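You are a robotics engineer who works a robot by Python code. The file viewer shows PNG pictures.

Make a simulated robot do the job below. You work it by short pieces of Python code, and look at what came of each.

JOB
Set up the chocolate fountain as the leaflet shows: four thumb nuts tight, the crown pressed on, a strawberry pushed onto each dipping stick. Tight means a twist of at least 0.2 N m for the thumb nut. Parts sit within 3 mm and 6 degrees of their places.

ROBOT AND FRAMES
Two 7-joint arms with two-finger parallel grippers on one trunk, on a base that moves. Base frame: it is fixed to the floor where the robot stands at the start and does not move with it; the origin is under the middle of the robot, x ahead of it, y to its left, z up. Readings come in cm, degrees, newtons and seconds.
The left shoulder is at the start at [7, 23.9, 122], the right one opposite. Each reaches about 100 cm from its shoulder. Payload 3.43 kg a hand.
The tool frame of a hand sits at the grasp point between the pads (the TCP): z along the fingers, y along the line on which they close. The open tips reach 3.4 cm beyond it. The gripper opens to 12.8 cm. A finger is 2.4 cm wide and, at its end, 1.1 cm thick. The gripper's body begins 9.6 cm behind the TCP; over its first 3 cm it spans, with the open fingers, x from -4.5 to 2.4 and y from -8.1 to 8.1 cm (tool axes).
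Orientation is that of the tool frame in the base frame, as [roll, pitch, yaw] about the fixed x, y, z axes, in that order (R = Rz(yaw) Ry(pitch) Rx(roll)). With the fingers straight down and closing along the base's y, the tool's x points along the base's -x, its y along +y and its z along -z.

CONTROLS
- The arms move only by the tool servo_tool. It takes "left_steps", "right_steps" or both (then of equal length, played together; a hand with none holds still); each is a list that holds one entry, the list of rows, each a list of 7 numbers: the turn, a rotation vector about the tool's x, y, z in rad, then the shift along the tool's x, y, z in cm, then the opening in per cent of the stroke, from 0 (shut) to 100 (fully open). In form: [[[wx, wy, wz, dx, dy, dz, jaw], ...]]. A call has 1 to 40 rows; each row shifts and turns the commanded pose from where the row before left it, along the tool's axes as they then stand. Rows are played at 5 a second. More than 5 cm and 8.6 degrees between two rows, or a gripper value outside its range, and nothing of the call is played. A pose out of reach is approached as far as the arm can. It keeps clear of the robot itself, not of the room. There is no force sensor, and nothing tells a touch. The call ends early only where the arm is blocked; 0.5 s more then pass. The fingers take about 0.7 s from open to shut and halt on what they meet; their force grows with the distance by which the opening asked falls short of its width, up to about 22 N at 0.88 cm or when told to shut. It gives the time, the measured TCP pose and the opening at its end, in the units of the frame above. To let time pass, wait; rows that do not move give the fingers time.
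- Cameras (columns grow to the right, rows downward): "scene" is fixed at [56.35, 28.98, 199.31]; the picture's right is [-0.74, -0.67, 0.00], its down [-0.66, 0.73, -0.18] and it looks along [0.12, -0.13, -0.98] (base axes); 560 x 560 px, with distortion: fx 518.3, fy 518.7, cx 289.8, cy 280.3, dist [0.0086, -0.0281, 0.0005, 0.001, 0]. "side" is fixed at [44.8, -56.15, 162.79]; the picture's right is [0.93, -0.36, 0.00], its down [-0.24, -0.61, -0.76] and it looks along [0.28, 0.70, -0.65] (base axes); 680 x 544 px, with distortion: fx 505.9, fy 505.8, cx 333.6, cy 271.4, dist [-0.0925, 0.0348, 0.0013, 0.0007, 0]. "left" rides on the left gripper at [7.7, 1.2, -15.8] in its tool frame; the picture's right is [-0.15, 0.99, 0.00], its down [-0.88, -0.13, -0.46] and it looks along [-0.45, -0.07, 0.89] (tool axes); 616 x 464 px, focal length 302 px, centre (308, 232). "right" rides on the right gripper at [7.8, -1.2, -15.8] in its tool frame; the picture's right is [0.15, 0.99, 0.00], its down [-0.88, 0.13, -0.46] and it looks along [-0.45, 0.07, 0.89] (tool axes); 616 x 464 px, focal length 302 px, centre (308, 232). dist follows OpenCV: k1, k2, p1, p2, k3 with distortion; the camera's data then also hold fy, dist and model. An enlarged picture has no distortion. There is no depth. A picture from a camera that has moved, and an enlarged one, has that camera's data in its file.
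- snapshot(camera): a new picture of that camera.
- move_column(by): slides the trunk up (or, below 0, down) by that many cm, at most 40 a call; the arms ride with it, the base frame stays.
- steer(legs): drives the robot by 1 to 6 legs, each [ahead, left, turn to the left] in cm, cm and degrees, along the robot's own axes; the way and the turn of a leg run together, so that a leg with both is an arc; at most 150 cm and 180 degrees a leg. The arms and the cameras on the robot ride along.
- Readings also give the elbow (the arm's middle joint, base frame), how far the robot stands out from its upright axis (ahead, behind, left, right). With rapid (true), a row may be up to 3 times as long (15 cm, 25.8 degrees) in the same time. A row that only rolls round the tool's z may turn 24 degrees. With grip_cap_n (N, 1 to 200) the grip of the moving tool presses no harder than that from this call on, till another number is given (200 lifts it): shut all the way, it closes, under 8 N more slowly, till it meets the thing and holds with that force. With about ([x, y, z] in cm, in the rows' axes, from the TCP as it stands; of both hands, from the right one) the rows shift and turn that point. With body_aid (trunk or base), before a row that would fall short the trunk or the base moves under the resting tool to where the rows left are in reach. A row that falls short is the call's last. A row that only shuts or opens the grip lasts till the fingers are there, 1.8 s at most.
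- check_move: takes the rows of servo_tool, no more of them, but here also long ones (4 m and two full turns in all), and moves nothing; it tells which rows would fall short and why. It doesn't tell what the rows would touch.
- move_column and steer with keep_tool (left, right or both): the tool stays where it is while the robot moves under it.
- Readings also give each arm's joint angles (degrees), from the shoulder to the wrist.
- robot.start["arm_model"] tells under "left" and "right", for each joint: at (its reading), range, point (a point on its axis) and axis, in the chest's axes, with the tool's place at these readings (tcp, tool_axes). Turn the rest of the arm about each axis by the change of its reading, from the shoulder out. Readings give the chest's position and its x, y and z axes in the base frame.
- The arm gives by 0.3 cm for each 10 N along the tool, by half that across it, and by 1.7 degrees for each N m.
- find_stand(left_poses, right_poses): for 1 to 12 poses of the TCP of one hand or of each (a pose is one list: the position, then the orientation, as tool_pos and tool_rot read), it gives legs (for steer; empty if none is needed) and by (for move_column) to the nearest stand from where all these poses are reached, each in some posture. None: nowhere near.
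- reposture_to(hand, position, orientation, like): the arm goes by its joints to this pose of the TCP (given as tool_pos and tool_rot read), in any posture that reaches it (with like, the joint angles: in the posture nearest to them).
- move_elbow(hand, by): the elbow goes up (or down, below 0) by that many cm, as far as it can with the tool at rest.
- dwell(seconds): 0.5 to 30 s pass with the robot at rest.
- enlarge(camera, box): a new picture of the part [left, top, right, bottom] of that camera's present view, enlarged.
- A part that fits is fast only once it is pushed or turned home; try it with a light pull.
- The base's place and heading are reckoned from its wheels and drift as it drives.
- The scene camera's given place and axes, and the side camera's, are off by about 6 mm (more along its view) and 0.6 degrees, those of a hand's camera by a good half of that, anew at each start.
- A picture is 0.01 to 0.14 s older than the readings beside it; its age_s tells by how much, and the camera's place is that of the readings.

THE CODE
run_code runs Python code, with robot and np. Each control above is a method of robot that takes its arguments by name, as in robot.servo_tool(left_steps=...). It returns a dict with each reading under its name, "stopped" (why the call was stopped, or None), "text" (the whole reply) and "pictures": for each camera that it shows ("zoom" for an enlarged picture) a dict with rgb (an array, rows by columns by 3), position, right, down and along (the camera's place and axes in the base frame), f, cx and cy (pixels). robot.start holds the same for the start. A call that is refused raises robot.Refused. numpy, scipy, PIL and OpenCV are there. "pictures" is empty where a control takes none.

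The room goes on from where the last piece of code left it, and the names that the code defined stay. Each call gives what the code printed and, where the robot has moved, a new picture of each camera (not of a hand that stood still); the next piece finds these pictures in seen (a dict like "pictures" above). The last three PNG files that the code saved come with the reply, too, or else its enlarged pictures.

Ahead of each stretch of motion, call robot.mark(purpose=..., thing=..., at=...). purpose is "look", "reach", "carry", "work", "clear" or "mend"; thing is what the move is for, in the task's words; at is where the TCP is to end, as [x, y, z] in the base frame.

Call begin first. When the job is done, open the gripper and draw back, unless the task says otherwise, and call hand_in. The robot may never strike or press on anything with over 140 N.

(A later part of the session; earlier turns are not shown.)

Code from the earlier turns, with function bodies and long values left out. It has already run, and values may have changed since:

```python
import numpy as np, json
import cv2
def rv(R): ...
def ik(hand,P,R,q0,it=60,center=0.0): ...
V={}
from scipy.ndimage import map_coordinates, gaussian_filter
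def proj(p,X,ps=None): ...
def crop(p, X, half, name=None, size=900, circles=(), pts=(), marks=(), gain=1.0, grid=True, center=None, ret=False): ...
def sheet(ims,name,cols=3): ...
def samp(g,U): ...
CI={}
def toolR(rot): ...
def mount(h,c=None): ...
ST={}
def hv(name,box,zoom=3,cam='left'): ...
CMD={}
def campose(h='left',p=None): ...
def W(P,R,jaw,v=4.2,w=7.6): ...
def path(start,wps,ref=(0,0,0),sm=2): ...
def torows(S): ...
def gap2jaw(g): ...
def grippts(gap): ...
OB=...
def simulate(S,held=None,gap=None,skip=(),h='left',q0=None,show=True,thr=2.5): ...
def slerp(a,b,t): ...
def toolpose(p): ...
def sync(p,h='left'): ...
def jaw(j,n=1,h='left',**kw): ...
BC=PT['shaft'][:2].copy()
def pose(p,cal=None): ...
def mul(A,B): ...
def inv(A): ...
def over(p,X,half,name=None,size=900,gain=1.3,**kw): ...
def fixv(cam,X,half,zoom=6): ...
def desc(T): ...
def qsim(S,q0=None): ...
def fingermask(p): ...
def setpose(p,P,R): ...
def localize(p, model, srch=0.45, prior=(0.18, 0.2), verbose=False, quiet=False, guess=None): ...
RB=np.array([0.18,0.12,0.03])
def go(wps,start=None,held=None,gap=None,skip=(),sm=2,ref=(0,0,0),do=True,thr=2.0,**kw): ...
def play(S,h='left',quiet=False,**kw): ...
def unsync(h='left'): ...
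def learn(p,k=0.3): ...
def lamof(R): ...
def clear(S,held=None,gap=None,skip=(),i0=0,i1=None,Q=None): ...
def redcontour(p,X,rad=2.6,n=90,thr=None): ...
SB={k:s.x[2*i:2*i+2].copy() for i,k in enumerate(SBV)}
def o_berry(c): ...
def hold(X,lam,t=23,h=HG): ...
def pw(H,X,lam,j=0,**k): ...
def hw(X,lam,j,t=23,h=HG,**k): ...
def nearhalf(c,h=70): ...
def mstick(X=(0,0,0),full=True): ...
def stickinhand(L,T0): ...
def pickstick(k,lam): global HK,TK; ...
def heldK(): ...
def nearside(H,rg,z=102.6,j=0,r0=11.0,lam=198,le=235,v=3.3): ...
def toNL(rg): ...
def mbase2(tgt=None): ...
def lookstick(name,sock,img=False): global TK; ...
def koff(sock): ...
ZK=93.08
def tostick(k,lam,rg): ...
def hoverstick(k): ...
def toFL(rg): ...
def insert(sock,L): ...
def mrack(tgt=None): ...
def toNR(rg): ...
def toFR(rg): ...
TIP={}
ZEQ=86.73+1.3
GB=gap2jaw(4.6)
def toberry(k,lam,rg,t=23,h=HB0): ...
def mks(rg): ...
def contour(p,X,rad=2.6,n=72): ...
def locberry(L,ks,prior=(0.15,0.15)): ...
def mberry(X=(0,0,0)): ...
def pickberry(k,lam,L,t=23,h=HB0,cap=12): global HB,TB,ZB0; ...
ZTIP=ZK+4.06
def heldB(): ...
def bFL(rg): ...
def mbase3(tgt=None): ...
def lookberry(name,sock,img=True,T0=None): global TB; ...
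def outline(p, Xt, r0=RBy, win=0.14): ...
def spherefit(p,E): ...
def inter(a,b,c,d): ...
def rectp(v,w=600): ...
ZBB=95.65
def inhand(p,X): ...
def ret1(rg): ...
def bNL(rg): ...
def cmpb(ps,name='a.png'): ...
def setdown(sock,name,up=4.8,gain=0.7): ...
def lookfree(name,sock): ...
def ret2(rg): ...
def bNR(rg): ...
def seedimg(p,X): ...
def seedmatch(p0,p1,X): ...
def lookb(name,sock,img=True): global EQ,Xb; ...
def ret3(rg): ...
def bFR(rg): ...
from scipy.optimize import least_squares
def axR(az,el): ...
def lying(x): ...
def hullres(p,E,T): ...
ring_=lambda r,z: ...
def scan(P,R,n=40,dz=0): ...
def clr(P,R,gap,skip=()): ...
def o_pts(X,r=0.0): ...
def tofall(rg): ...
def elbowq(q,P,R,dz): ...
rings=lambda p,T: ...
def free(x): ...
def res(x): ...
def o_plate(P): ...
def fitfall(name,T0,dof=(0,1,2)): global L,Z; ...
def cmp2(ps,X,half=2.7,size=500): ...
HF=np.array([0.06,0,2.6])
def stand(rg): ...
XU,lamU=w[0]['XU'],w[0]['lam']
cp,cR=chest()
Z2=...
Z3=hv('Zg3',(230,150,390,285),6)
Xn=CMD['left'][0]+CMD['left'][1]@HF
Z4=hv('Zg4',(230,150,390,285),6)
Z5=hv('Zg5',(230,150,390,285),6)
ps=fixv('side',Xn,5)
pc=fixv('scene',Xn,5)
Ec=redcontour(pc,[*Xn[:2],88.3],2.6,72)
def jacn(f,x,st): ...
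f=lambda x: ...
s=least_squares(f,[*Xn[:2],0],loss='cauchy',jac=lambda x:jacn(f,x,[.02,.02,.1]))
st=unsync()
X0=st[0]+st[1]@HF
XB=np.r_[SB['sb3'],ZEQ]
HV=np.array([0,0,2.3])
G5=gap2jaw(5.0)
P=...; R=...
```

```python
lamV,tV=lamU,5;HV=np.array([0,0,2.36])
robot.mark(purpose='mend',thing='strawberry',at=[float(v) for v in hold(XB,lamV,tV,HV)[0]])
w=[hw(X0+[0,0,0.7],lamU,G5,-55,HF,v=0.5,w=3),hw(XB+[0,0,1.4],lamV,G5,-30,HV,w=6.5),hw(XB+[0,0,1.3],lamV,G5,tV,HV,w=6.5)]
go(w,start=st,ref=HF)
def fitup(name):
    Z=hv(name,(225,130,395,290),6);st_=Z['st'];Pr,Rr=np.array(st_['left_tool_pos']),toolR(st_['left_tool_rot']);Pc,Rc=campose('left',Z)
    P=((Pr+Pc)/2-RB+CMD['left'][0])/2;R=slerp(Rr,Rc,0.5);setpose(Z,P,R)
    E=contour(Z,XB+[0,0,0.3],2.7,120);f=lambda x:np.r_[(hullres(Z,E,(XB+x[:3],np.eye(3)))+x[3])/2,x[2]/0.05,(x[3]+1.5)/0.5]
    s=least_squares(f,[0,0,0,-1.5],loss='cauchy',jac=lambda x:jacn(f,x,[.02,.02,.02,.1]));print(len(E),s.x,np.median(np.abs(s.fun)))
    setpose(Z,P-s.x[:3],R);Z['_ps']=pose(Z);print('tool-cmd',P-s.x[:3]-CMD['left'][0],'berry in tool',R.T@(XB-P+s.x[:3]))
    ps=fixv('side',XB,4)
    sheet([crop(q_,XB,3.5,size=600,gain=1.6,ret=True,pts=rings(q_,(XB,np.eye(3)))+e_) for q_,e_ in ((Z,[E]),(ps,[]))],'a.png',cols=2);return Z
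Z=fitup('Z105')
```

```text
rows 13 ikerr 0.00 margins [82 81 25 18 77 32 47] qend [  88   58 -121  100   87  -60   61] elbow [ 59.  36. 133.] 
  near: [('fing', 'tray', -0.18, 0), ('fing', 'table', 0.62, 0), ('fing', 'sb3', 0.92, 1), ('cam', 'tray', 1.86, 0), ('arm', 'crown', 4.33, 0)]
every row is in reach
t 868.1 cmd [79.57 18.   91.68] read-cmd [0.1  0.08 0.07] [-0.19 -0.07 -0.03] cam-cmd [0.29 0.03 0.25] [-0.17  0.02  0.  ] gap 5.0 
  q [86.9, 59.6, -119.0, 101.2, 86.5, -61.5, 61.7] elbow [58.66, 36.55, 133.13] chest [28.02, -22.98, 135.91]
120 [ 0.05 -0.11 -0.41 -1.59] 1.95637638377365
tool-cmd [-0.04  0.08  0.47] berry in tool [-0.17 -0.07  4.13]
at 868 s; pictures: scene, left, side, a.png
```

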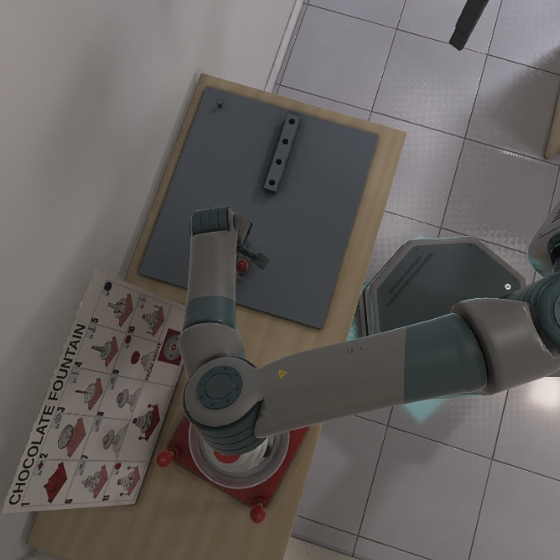

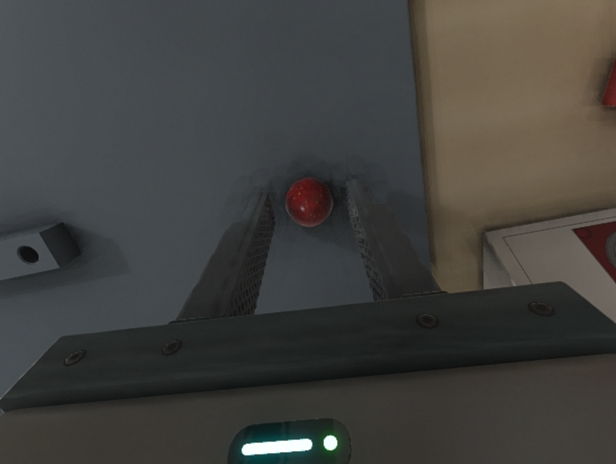

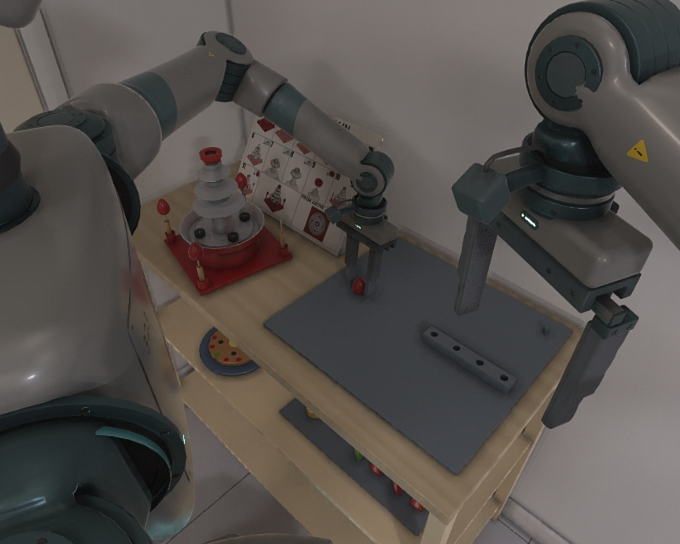

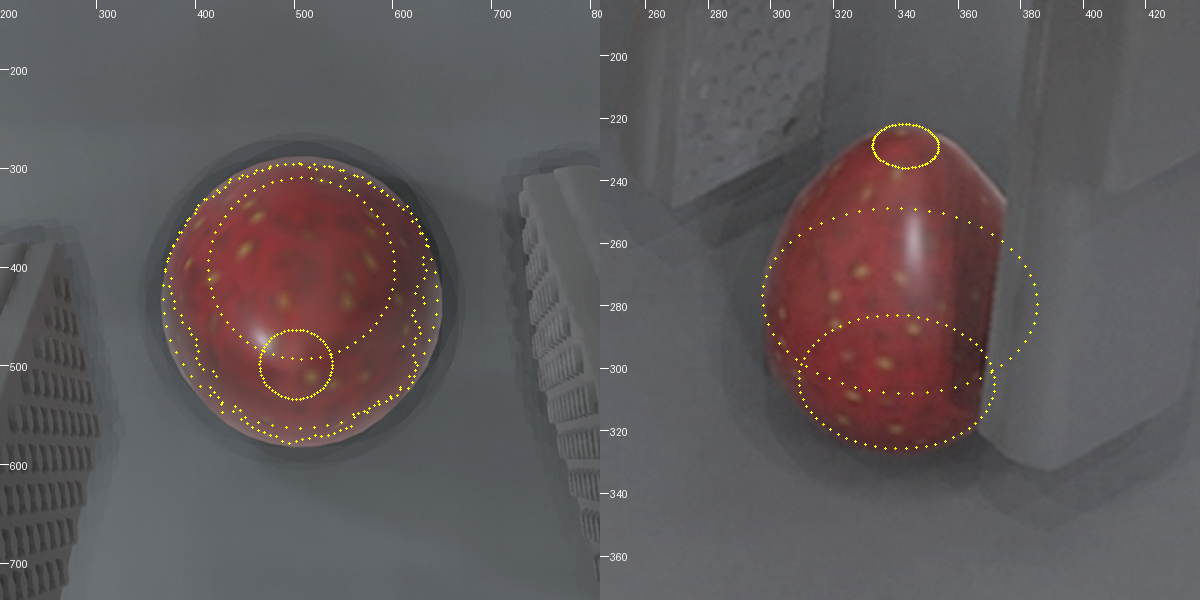

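```python
BM=np.vstack([ring_(r,z-1.3) for r,z in zip([1.18,1.55,1.595,1.36,0.79,0.27],[0,0.6,1.53,2.44,3.36,3.8])])
def edges(p,T,win=0.25,n=90,mode='rb'):
    U=proj(p,BM@T[1].T+T[0]);hl=cv2.convexHull(U.astype(np.float32))[:,0].astype(float);cen=hl.mean(0);a=np.arctan2(*(hl-cen).T[::-1]);r=np.linalg.norm(hl-cen,axis=1);i=np.argsort(a)
    A=np.linspace(-np.pi,np.pi,n,endpoint=False);r0=np.interp(A,a[i],r[i],period=2*np.pi);o,R=pose(p);s=p['f']/((T[0]-o)@R[:,2]);ts=np.arange(-win*s,win*s,0.25)
    Uu=cen+(r0[:,None]+ts)[...,None]*np.c_[np.cos(A),np.sin(A)][:,None];im=gaussian_filter(p['rgb'].astype(np.float32),(.8,.8,0))
    g=-np.gradient(gaussian_filter(samp(im[...,0]-(0.5*im[...,2] if mode=='rb' else 0),Uu),(0,2)),axis=1);j=g[:,2:-2].argmax(1)+2;E=Uu[np.arange(n),j];ok=g[np.arange(n),j]>0.4
    if p['cam']=='left': ok&=~fingermask(p)[E[:,1].astype(int),E[:,0].astype(int)]
    return E[ok]
def fitup(name,Z=None):
    if Z is None: Z=hv(name,(225,130,395,290),6)
    st_=Z['st'];Pr,Rr=np.array(st_['left_tool_pos']),toolR(st_['left_tool_rot']);Pc,Rc=campose('left',Z)
    P=((Pr+Pc)/2-RB+CMD['left'][0])/2;R=slerp(Rr,Rc,0.5);Z.pop('_ps',None);setpose(Z,P,R);x=np.zeros(3)
    for win in (0.3,0.12):
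        E=edges(Z,(XB+x,np.eye(3)),win);f=lambda x:np.r_[hullres(Z,E,(XB+x[:3],np.eye(3)))/1.5,x[2]/0.1]
        s=least_squares(f,x,loss='cauchy',jac=lambda x:jacn(f,x,[.02,.02,.02]));x=s.x
    print(len(E),s.x,np.median(np.abs(s.fun)))
    setpose(Z,P-x,R);print('tool-cmd',P-x-CMD['left'][0],'berry in tool',R.T@(XB-P+x),toolpose(Z)[0]-CMD['left'][0])
    ps=fixv('side',XB,4)
    sheet([crop(q_,XB,3.5,size=600,gain=1.6,ret=True,pts=[proj(q_,BM[::2]+XB)]+e_) for q_,e_ in ((Z,[]),(ps,[]))]+[crop(Z,XB,3.5,size=600,gain=1.6,ret=True,pts=[E])],'a.png');return Z
Z=fitup('Z105')
```

```text
90 [-0.01 -0.1  -0.15] 0.3903948577643086
tool-cmd [0.02 0.06 0.22] berry in tool [-0.1  -0.04  3.88] [0.02 0.06 0.22]
at 868 s; pictures: a.png
```

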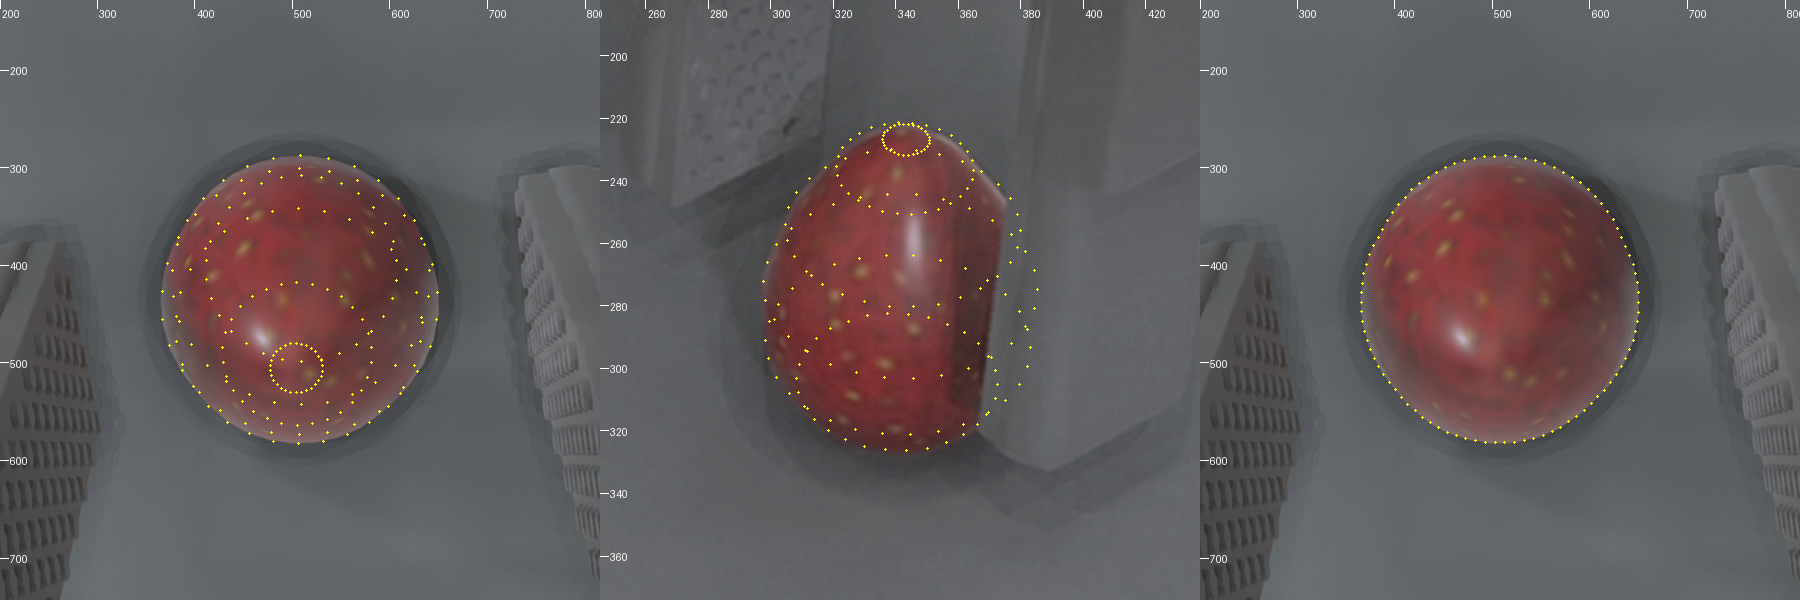

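```python
learn(Z,0.4);sync(Z);Pg,Rg=hold(XB+[0,0,0.06],lamV,tV,HV)
S=path(CMD['left'],[W(Pg,Rg,gap2jaw(3.9),v=0.5)],sm=1);simulate(S,thr=1.5);play(S,quiet=True);jaw(0,2,grip_cap_n=6)
ZB0=fitup('Z106');P,R=toolpose(ZB0);HB=mul(inv((P,R)),(XB,np.eye(3)));Xb=HB[0].copy();learn(ZB0,0.3);OB.pop('sb3');BL=[]
P,R,j=CMD['left'];play(path(CMD['left'],[W(P+[0,0,1.3],R,0,v=0.45)],sm=1))
Z1=hv('Z107',(225,130,395,290),6);print(seedmatch(ZB0,Z1,HB[0]),ST['left_finger_gap'])
sheet(cmp2([ZB0,Z1],HB[0],half=2.3),'b.png',cols=2)
```

```text
actual-raw [0.02 0.06 0.22] [-0.18 -0.03 -0.01]
sync [0.02 0.06 0.22] [-0.18 -0.03 -0.01]
rows 4 ikerr 0.00 margins [ 83  81  28  43  77  53 111] qend [  85   58 -119   99   86  -60   61] elbow [ 59.  36. 132.] 
  near: [('fing', 'tray', 0.19, 4), ('fing', 'sb3', 0.37, 4), ('fing', 'table', 0.99, 4)]
gap 3.07 None
62 [-0.01 -0.1  -0.03] 0.224866576277178
tool-cmd [-0.02  0.    0.01] berry in tool [-0.01 -0.01  2.43] [-0.02  0.    0.01]
actual-raw [-0.01  0.04  0.14] [-0.09 -0.24 -0.04]
t 871.7 cmd [79.57 18.   91.74] read-cmd [ 0.11 -0.07 -0.15] [-0.06 -0.13 -0.14] cam-cmd [ 0.24 -0.13  0.04] [ 0.11 -0.17  0.08] gap 3.06 
  q [87.0, 59.3, -119.6, 101.4, 85.9, -60.8, 62.4] elbow [58.66, 36.16, 133.02] chest [28.13, -22.78, 136.04]
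(np.float64(0.9998596169528678), np.float64(-0.03816379500125642), array([-0., -0.]), np.float64(0.9905420541763306)) 3.06
at 872 s; pictures: scene, left, side, a.png, b.png
```

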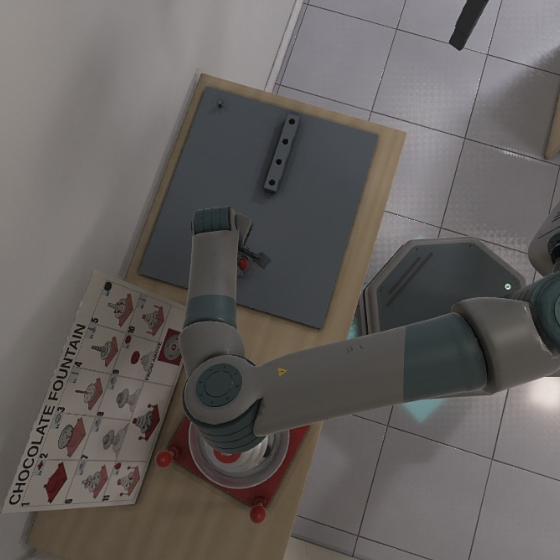

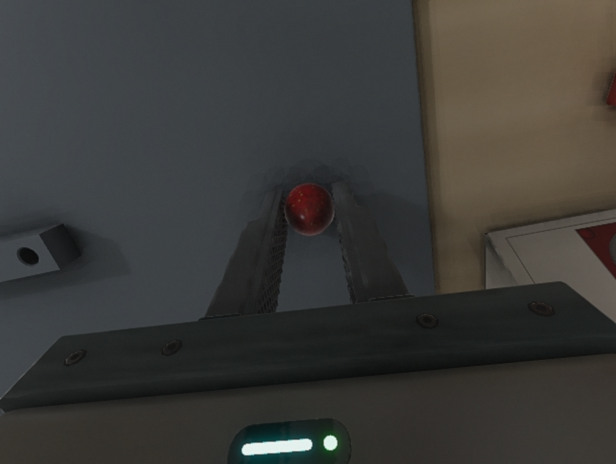

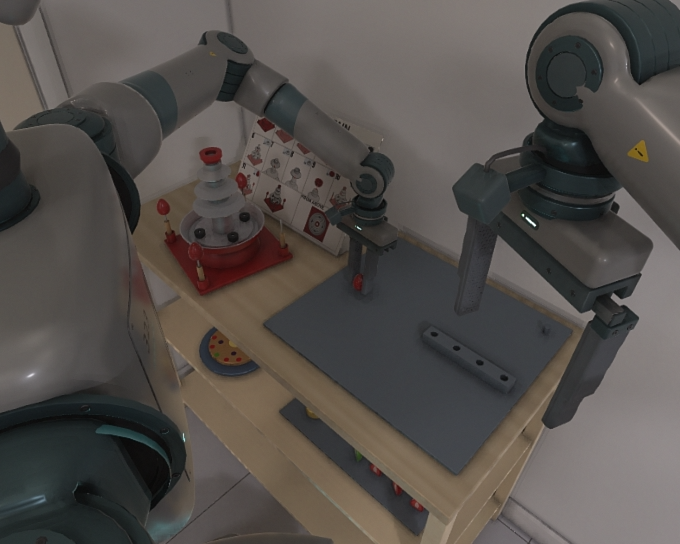

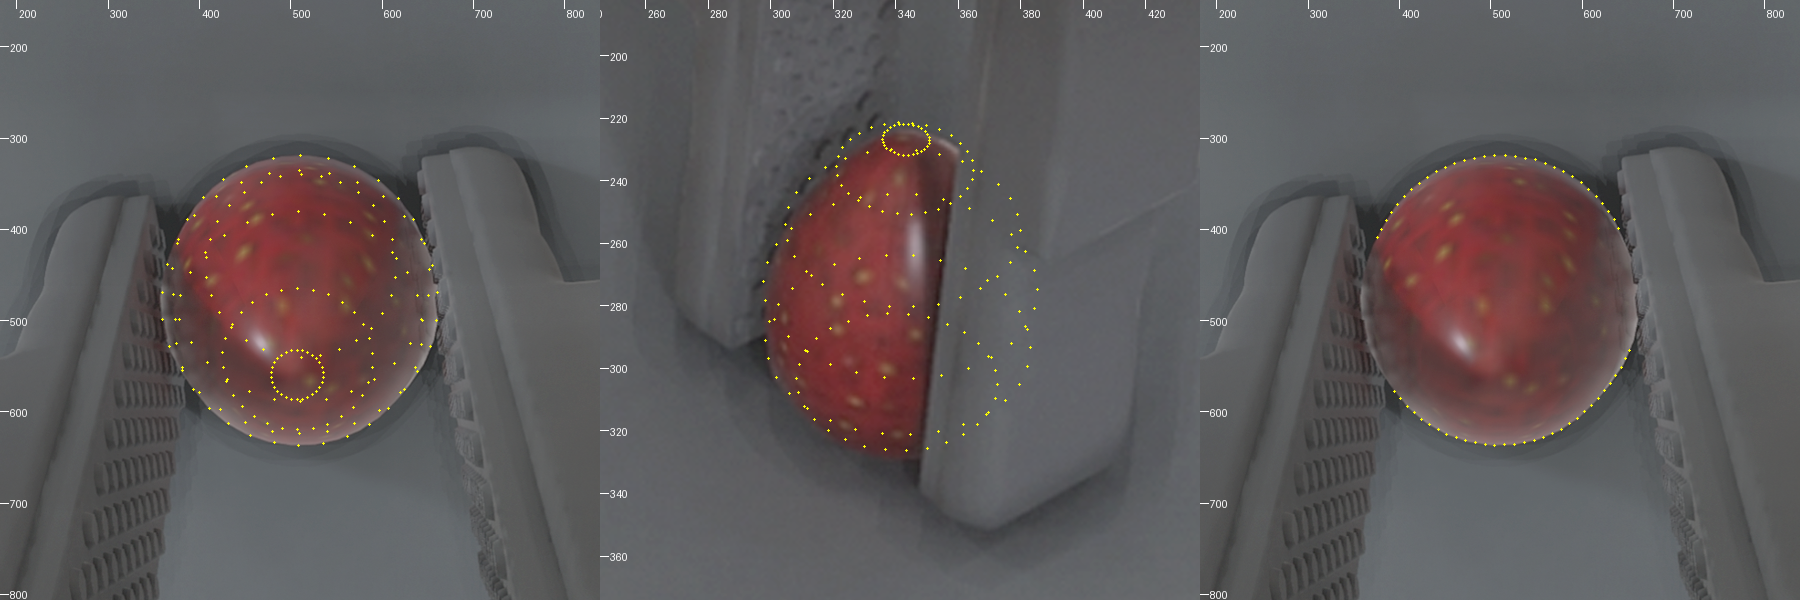

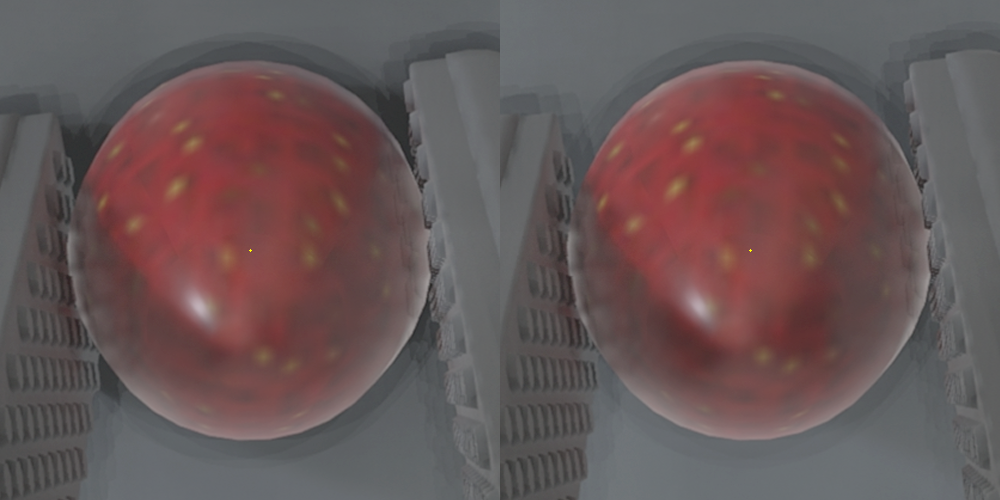

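```python
ZREF=ZB0;st=unsync();X0=st[0]+st[1]@HB[0];l0=lamof(st[1]);c=TIP['sockFR'];print(X0,l0)
hb=BM[::19]@HB[1].T+HB[0]
w=[pw(HB,X0+[-1.5,1.5,4],l0,v=2.0),pw(HB,[72,28.5,99.6],l0-3,v=3.0),pw(HB,[*(c+[1.0,-1.8]),100.7],l0-5,v=2.6),pw(HB,[*c,100.2],l0-5,v=1.4),pw(HB,[*c,ZTIP+1.9],l0-5,v=0.8)]
S,q=go(w,start=st,held=hb,gap=3.1,ref=HB[0],do=False,thr=4.5)
Q,bad,mm,sp=qsim(S,None);cl=clear(S,hb,3.1,('kFR',),2,None,Q);print(bad,mm,cl);assert bad<0.1 and cl[0]>2
robot.mark(purpose='carry',thing='strawberry',at=[float(v) for v in w[-1]['P']])
play(S)
def lookb(name,sock,img=True):
    global Xb,EQ
    L=hv(name,(5,5,611,320),3);P,R=localize(L,mbase3(sock)+[dict(n='own',c=CI[sock].copy(),pol=0,ch=0,thr=0.5,sg=1.5)][:0],guess=CMD['left'][0],srch=0.4,prior=(0.18,0.12));print('tool-cmd',P-CMD['left'][0],np.degrees(rv(R@CMD['left'][1].T)),'gap',ST['left_finger_gap'])
    Z=hv('Zb',(225,130,395,290),6);Z['_ps']=L['_ps'];s,ro,sh,cc=seedmatch(ZREF,Z,HB[0]);o=mount('left')[0];dv=HB[0]-o;D=np.linalg.norm(dv)
    Xb=HB[0]-HB[1][:,2]*-1*(D-1.4)*(1-1/s)/0.95;EQ=P+R@Xb;c=TIP[sock];print('   seeds scale %.3f rot %.1f shift'%(s,ro),sh,'cc %.2f'%cc,'in tool',Xb,'equator',EQ,'off',EQ[:2]-c,'bottom %.2f'%(EQ[2]-1.3),desc(mul((P,R),HB)))
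    if img:
        p=fixv('side',[*c,96],6);V[name+'s']=p
        sheet([over(L,[*(CI[sock][:2]+BC)/2,94],17,size=550,gain=1.4),crop(Z,EQ-[0,0,2],3.6,size=550,gain=1.7,ret=True,grid=False,circles=[np.r_[c,ZK,0.6],CI[sock]],pts=[proj(Z,BM[120:180:2]+EQ)]),crop(p,[*c,95.5],5,size=550,gain=1.7,circles=[np.r_[c,ZK,0.6],np.r_[EQ[:2],EQ[2]-1.3,1.15]])],'a.png')
    return L
L=lookb('L108','sockFR')
```

```text
[79.37 17.9  89.23] 19.317815384691702
rows 15 ikerr 0.01 margins [ 68  58  27  34  76  36 110] qend [ 101   89 -119  107   87  -77   31] elbow [ 38.  44. 135.] 
  near: [('held', 'kFR', 1.12, 15), ('held', 'tray', 1.17, 0), ('fing', 'tray', 1.4, 0), ('fing', 'kFR', 1.62, 15), ('held', 'table', 1.97, 0), ('fing', 'table', 2.2, 0), ('fing', 'bowl', 4.11, 15)]
every row is in reach
0.010255615909285464 [ 67.95  57.57  27.4   33.66  75.57  36.17 109.6 ] (np.float64(2.820678446897432), 'tray', 2)
t 875.1 cmd [ 67.66  36.42 101.46] read-cmd [ 0.1   0.02 -0.04] [-0.06  0.11 -0.02] cam-cmd [0.08 0.   0.  ] [-0.01  0.09 -0.07] gap 3.06 
  q [96.2, 89.5, -113.7, 107.2, 87.3, -77.2, 31.1] elbow [37.57, 43.87, 135.04] chest [27.94, -22.83, 136.14]
track d [-0.    0.01 -0.01] [ 0.02 -0.01 -0.01] sd [0.01 0.02 0.03 0.08 0.1  0.05] le:rim 54/0.14 le:rimI 48/0.13 le:FL 27/0.21 le:nut0 10/0.73 le:nut3 8/0.41
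tool-cmd [-0.04 -0.07 -0.02] [-0.06  0.11 -0.03] gap 3.06
   seeds scale 1.001 rot -0.0 shift [-0.  0.] cc 0.97 in tool [-0.01 -0.01  2.42] equator [67.43 36.29 99.04] off [-0.05 -0.07] bottom 97.74 [67.43 36.29 99.03] tilt [0.11 0.06] yaw -6.42
at 875 s; pictures: scene, left, side, a.png
```

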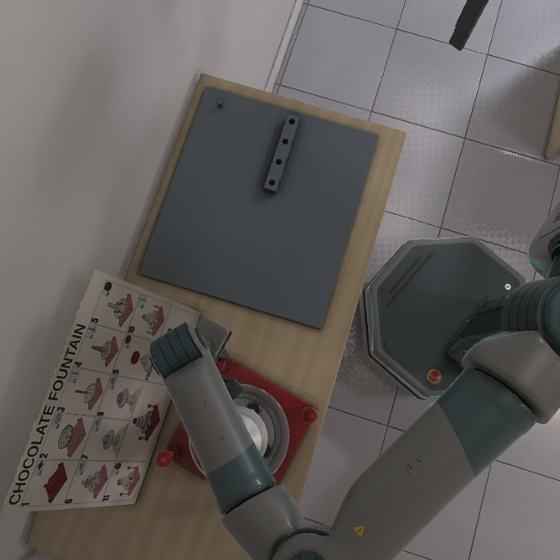

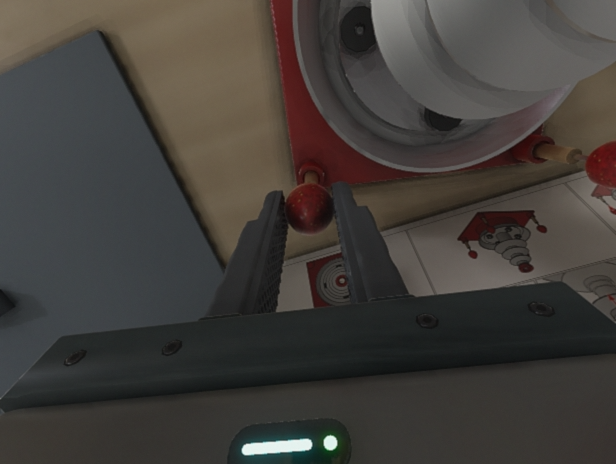

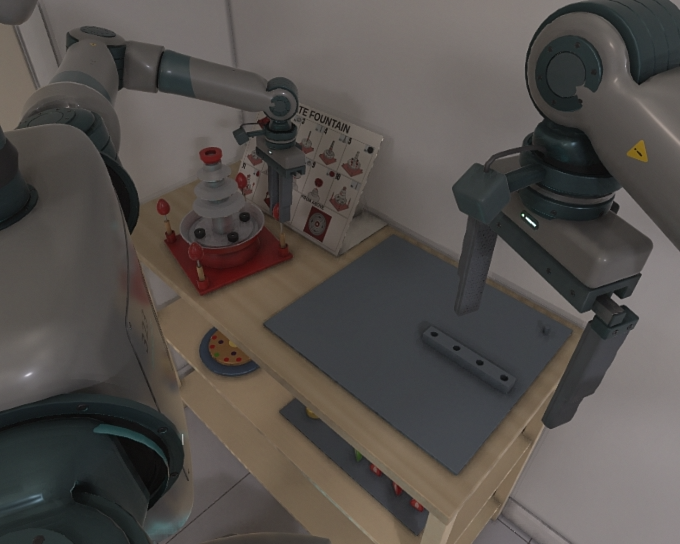

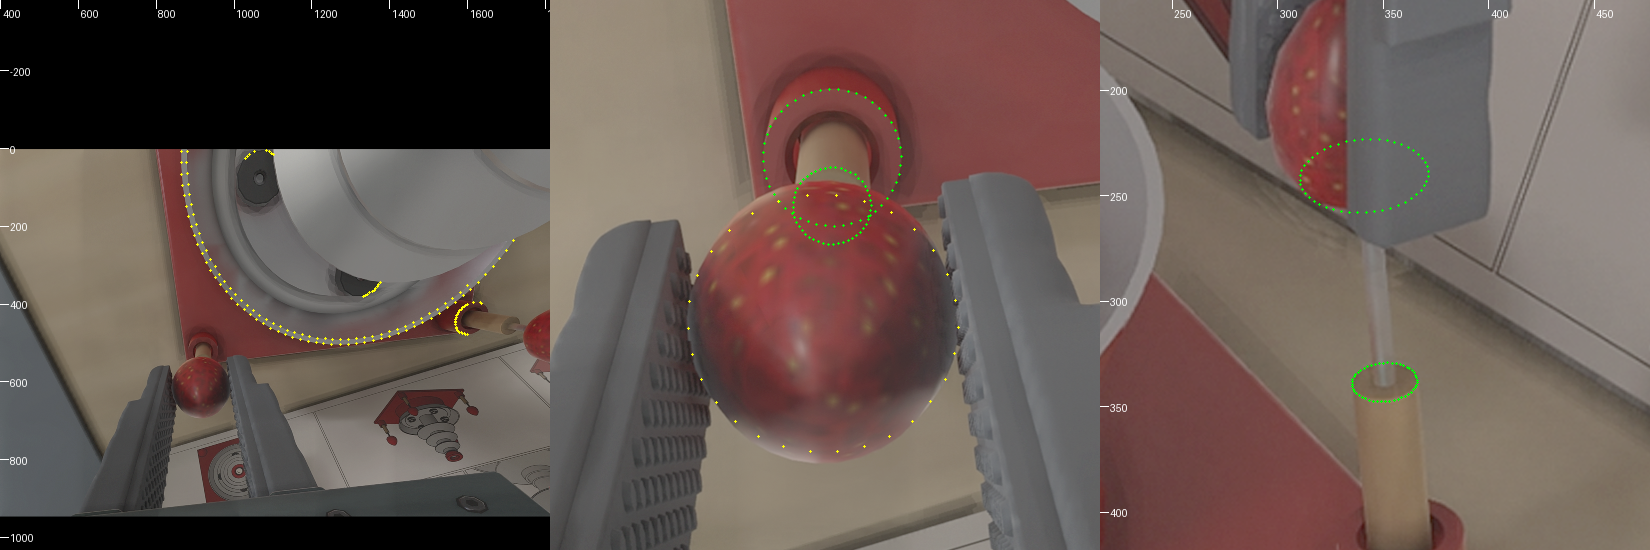

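```python
learn(L);sync(L);P,R,j=CMD['left'];off=EQ[:2]-c;d=-0.8*off;z0=EQ[2]
robot.mark(purpose='work',thing='strawberry',at=[float(v) for v in P+[*d,ZBB+1.3-z0-0.55]])
play(path(CMD['left'],[W(P+[*d,-0.45],R,0,v=0.35),W(P+[*d,96.3+1.3-z0],R,0,v=0.4)],sm=1))
L=lookb('L109','sockFR',img=False)
assert abs(EQ[2]-97.6)<0.2 and np.linalg.norm(EQ[:2]-c)<0.22
P,R,j=CMD['left'];play(path(CMD['left'],[W(P+[*(-0.5*(EQ[:2]-c)),ZBB+1.3-EQ[2]-0.6],R,0,v=0.3)],sm=1),grip_cap_n=12)
L=lookb('L110','sockFR')
```

```text
actual-raw [-0.04 -0.07 -0.02] [-0.06  0.11 -0.03]
sync [-0.04 -0.07 -0.02] [-0.06  0.11 -0.03]
t 876.4 cmd [ 67.66  36.41 100.01] read-cmd [ 0.43 -0.01  0.04] [ 0.   -0.    0.01] cam-cmd [ 0.36 -0.01  0.09] [-0.01  0.01  0.03] gap 3.06 
  q [94.6, 88.7, -114.5, 106.4, 86.9, -74.9, 31.1] elbow [38.19, 43.4, 134.89] chest [27.94, -22.83, 136.14]
track d [ 0.02 -0.04 -0.02] [ 0.01 -0.    0.  ] sd [0.01 0.02 0.04 0.08 0.11 0.06] le:rim 53/0.16 le:rimI 46/0.11 le:FL 29/0.16 le:nut0 10/0.75
tool-cmd [ 0.09 -0.02  0.03] [-0.01  0.01  0.02] gap 3.06
   seeds scale 1.001 rot 0.0 shift [-0.  0.] cc 0.97 in tool [-0.01 -0.01  2.41] equator [67.56 36.33 97.64] off [ 0.08 -0.03] bottom 96.34 [67.56 36.33 97.62] tilt [0.11 0.07] yaw -6.40
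t 877.9 cmd [67.62 36.42 98.72] read-cmd [0.37 0.14 0.31] [-0.07 -0.12  0.02] cam-cmd [0.4  0.01 0.47] [ 0.02 -0.08  0.02] gap 3.05 
  q [93.4, 88.1, -114.9, 105.4, 86.8, -73.2, 30.8] elbow [38.77, 43.71, 134.77] chest [27.92, -22.93, 136.04]
track d [-0.12 -0.03 -0.18] [ 0.02 -0.02 -0.02] sd [0.01 0.02 0.04 0.08 0.11 0.06] le:rim 51/0.14 le:rimI 45/0.16 le:FL 31/0.29 le:nut0 8/0.65
tool-cmd [0.22 0.01 0.36] [-0.05 -0.08  0.04] gap 3.05
   seeds scale 1.013 rot -1.8 shift [0.02 0.08] cc 0.95 in tool [ 0.01 -0.01  2.18] equator [67.66 36.37 96.91] off [0.18 0.01] bottom 95.61 [67.66 36.37 96.66] tilt [0.02 0.11] yaw -6.38
at 878 s; pictures: scene, left, side, a.png
```

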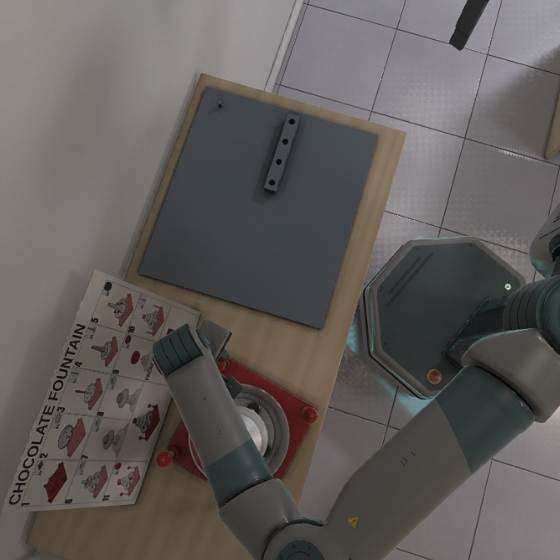

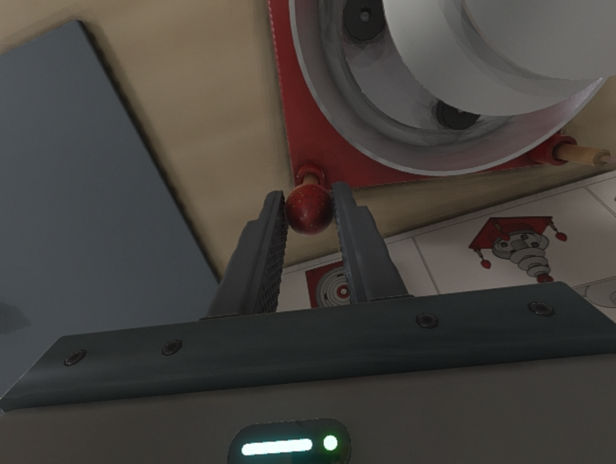

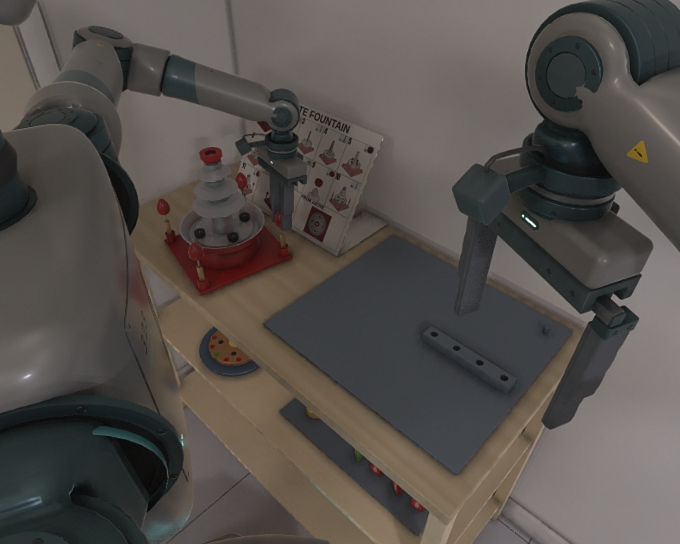

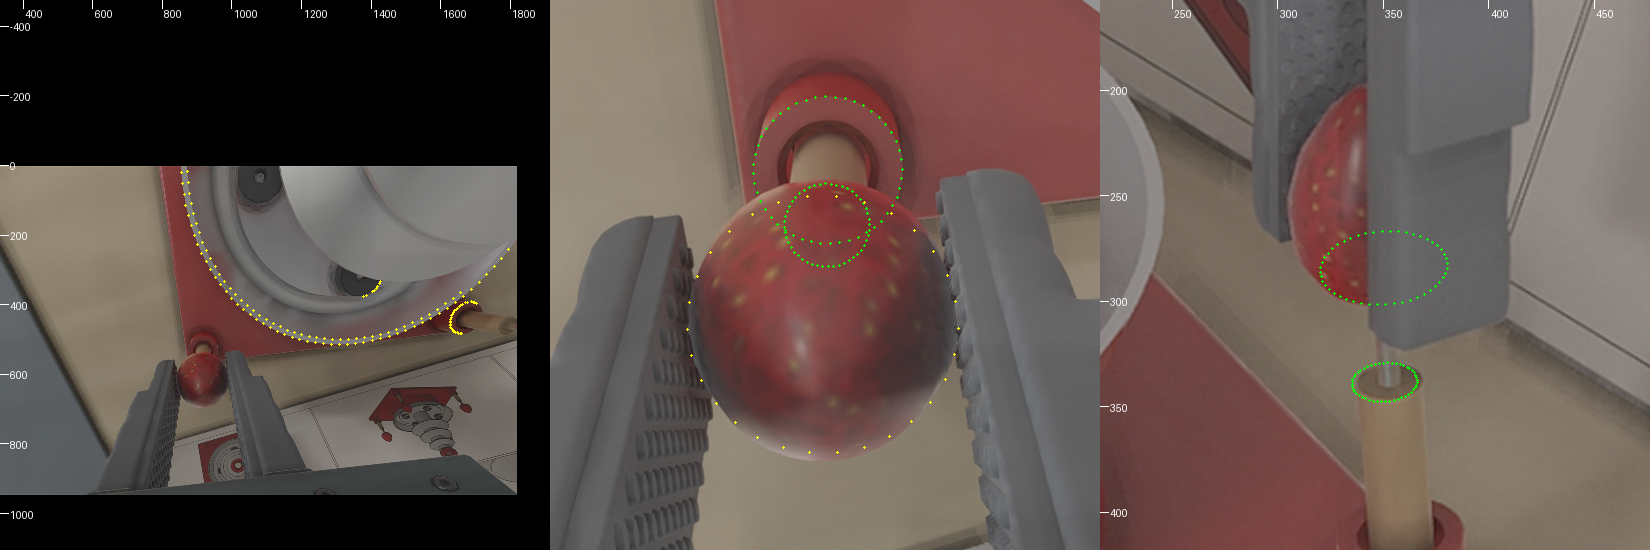

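```python
P,R,j=CMD['left']
play(path(CMD['left'],[W(P+[-0.04,0,0.8],R,0,v=0.3)],sm=1))
L=lookb('L111','sockFR')
```

```text
t 878.9 cmd [67.58 36.42 99.52] read-cmd [ 0.27  0.14 -0.07] [-0.07 -0.12 -0.08] cam-cmd [ 0.16  0.03 -0.01] [-0.07 -0.03 -0.02] gap 3.03 
  q [93.6, 88.7, -114.4, 106.1, 86.8, -74.0, 30.8] elbow [38.14, 43.85, 135.17] chest [27.95, -22.77, 136.05]
track d [-0.01 -0.04 -0.  ] [ 0.03 -0.01 -0.04] sd [0.01 0.02 0.04 0.08 0.11 0.06] le:rim 52/0.16 le:rimI 47/0.13 le:FL 30/0.19 le:nut0 7/0.55
tool-cmd [ 0.02  0.02 -0.03] [-0.1  -0.06 -0.01] gap 3.03
   seeds scale 1.008 rot -1.9 shift [0.02 0.05] cc 0.96 in tool [ 0.   -0.01  2.27] equator [67.42 36.38 97.23] off [-0.06  0.02] bottom 95.93 [67.42 36.38 97.07] tilt [0.04 0.16] yaw -6.43
at 879 s; pictures: scene, left, side, a.png
```

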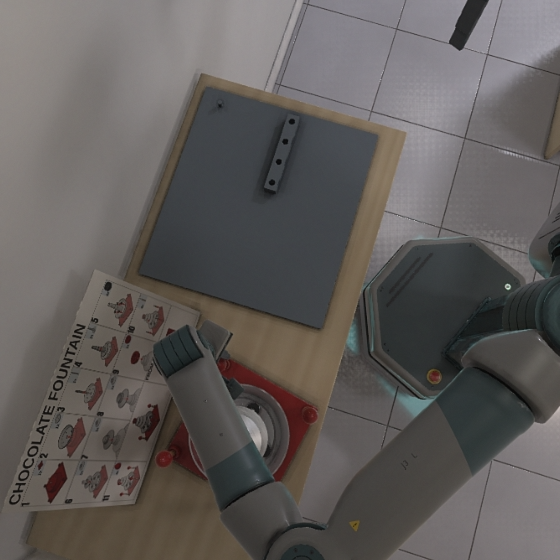

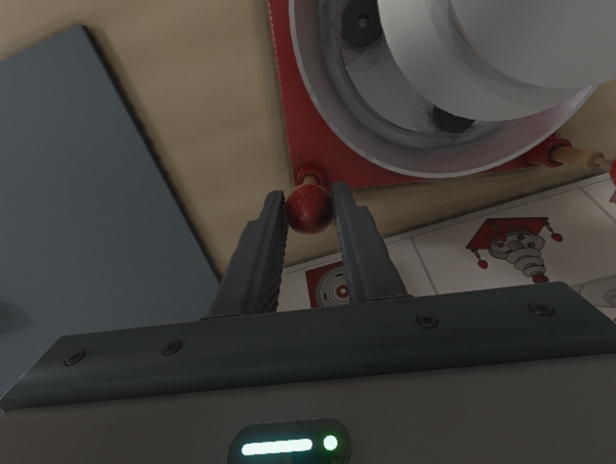

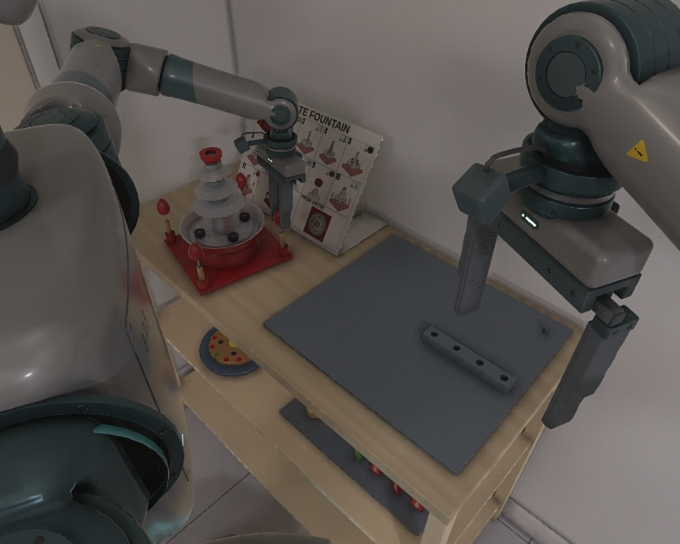

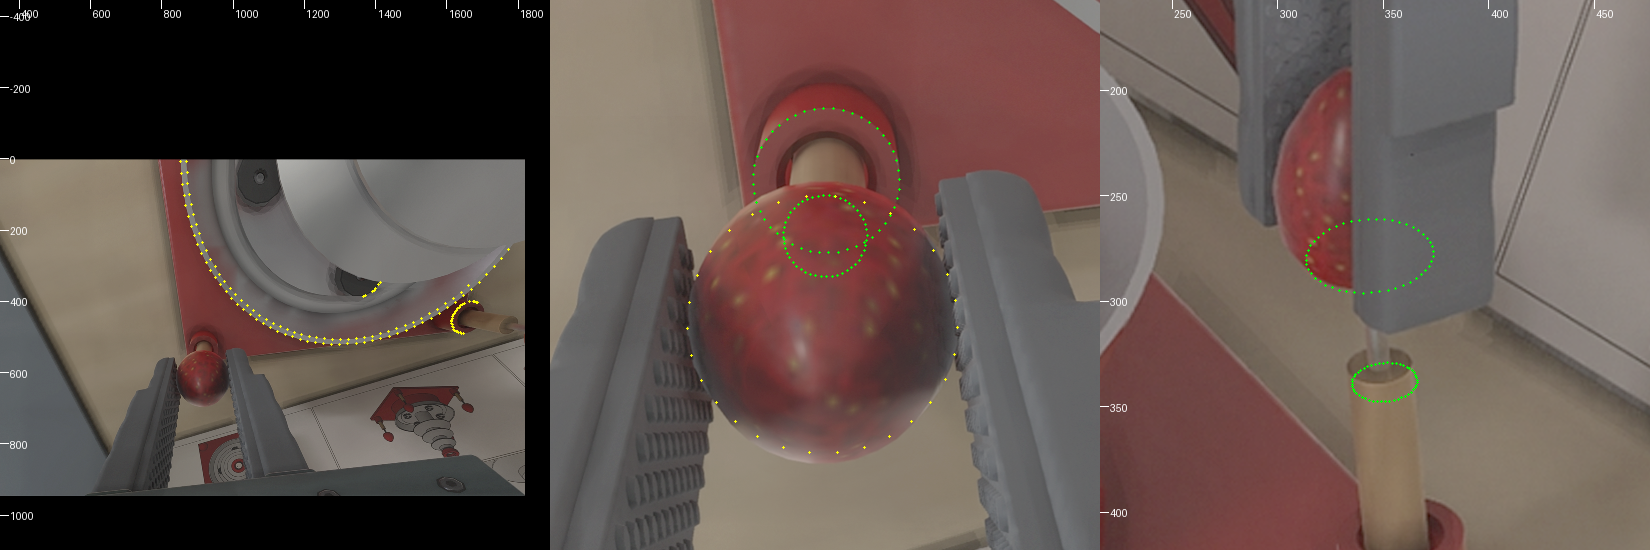

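```python
P,R,j=CMD['left'];d=0.5*(CI['sockFR'][:2]-EQ[:2])
play(path(CMD['left'],[W(P+[*d,-0.47],R,0,v=0.25)],sm=1),quiet=True)
L=lookb('L112','sockFR',img=False);assert abs(EQ[2]-96.92)<0.13 and np.linalg.norm(EQ[:2]-CI['sockFR'][:2])<0.3
OB['bFR']=o_berry([*EQ[:2],ZBB])
P,R,_=CMD['left'];Pe=np.array([77,18,108.])
wps=[W(P+[0,0,2],R,GB,v=1.2),W(P+[0,0,5.6],R,GB,v=2.0),W(P+[2.5,-5,8],R,55,v=3),W(Pe,R,100,v=3.5)]
S=path((P,R,GB),wps,sm=2);simulate(S,thr=4);Q,bad,mm,sp=qsim(S,None);cl=clear(S,None,None,(),5,None,Q);print(bad,mm,cl);assert bad<0.1 and cl[0]>1.5
t=robot.check_move(left_steps=[torows(S)])['text'];print(t);assert 'every row' in t
robot.mark(purpose='clear',thing='strawberry',at=[float(v) for v in Pe])
jaw(GB,1);play(S)
ps=fixv('side',[*BC,99],19,zoom=6);pc=fixv('scene',[*BC,96],19,zoom=6);V['finS']=ps;V['finC']=pc
cir=[np.r_[CI[k][:2],z,r] for k in TIP for z,r in ((ZK,0.6),(ZBB,1.18),(ZBB+3.8,0.27))]
sheet([crop(ps,[*BC,99],18,size=850,gain=1.6,ret=True),crop(pc,[*BC,96],18,size=850,gain=1.6,ret=True)],'a.png',cols=2)
```

```text
track d [-0.04 -0.04  0.02] [ 0.06 -0.    0.01] sd [0.01 0.02 0.04 0.08 0.11 0.06] le:rim 51/0.15 le:rimI 46/0.12 le:FL 29/0.23 le:nut0 8/0.66
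tool-cmd [ 0.09 -0.02  0.03] [-0.08 -0.01  0.01] gap 3.03
   seeds scale 1.009 rot -1.9 shift [0.02 0.05] cc 0.96 in tool [ 0.   -0.01  2.26] equator [67.53 36.32 96.83] off [ 0.05 -0.05] bottom 95.53 [67.53 36.32 96.66] tilt [0.1  0.14] yaw -6.40
rows 12 ikerr 0.01 margins [ 71  58  32  30  71  31 114] qend [  98   68 -108  113   93  -82   58] elbow [ 53.  40. 138.] 
  near: [('fing', 'bFR', 0.67, 1), ('fing', 'bowl', 1.86, 0), ('fing', 'kFR', 2.07, 0)]
0.01305454469518783 [ 70.96  57.5   32.4   30.26  70.97  30.92 114.14] (np.float64(2.472735538545241), 'bFR', 5)
every row is in reach
gap 4.66 None
t 883.8 cmd [ 77.  18. 108.] read-cmd [ 0.07  0.01 -0.3 ] [ 0.22 -0.05  0.1 ] cam-cmd [ 0.06 -0.08 -0.19] [0.15 0.03 0.1 ] gap 12.81 
  q [101.5, 67.6, -112.4, 114.4, 93.1, -80.0, 58.6] elbow [53.41, 39.57, 138.8] chest [28.02, -22.8, 136.35]
at 884 s; pictures: scene, left, side, a.png
```

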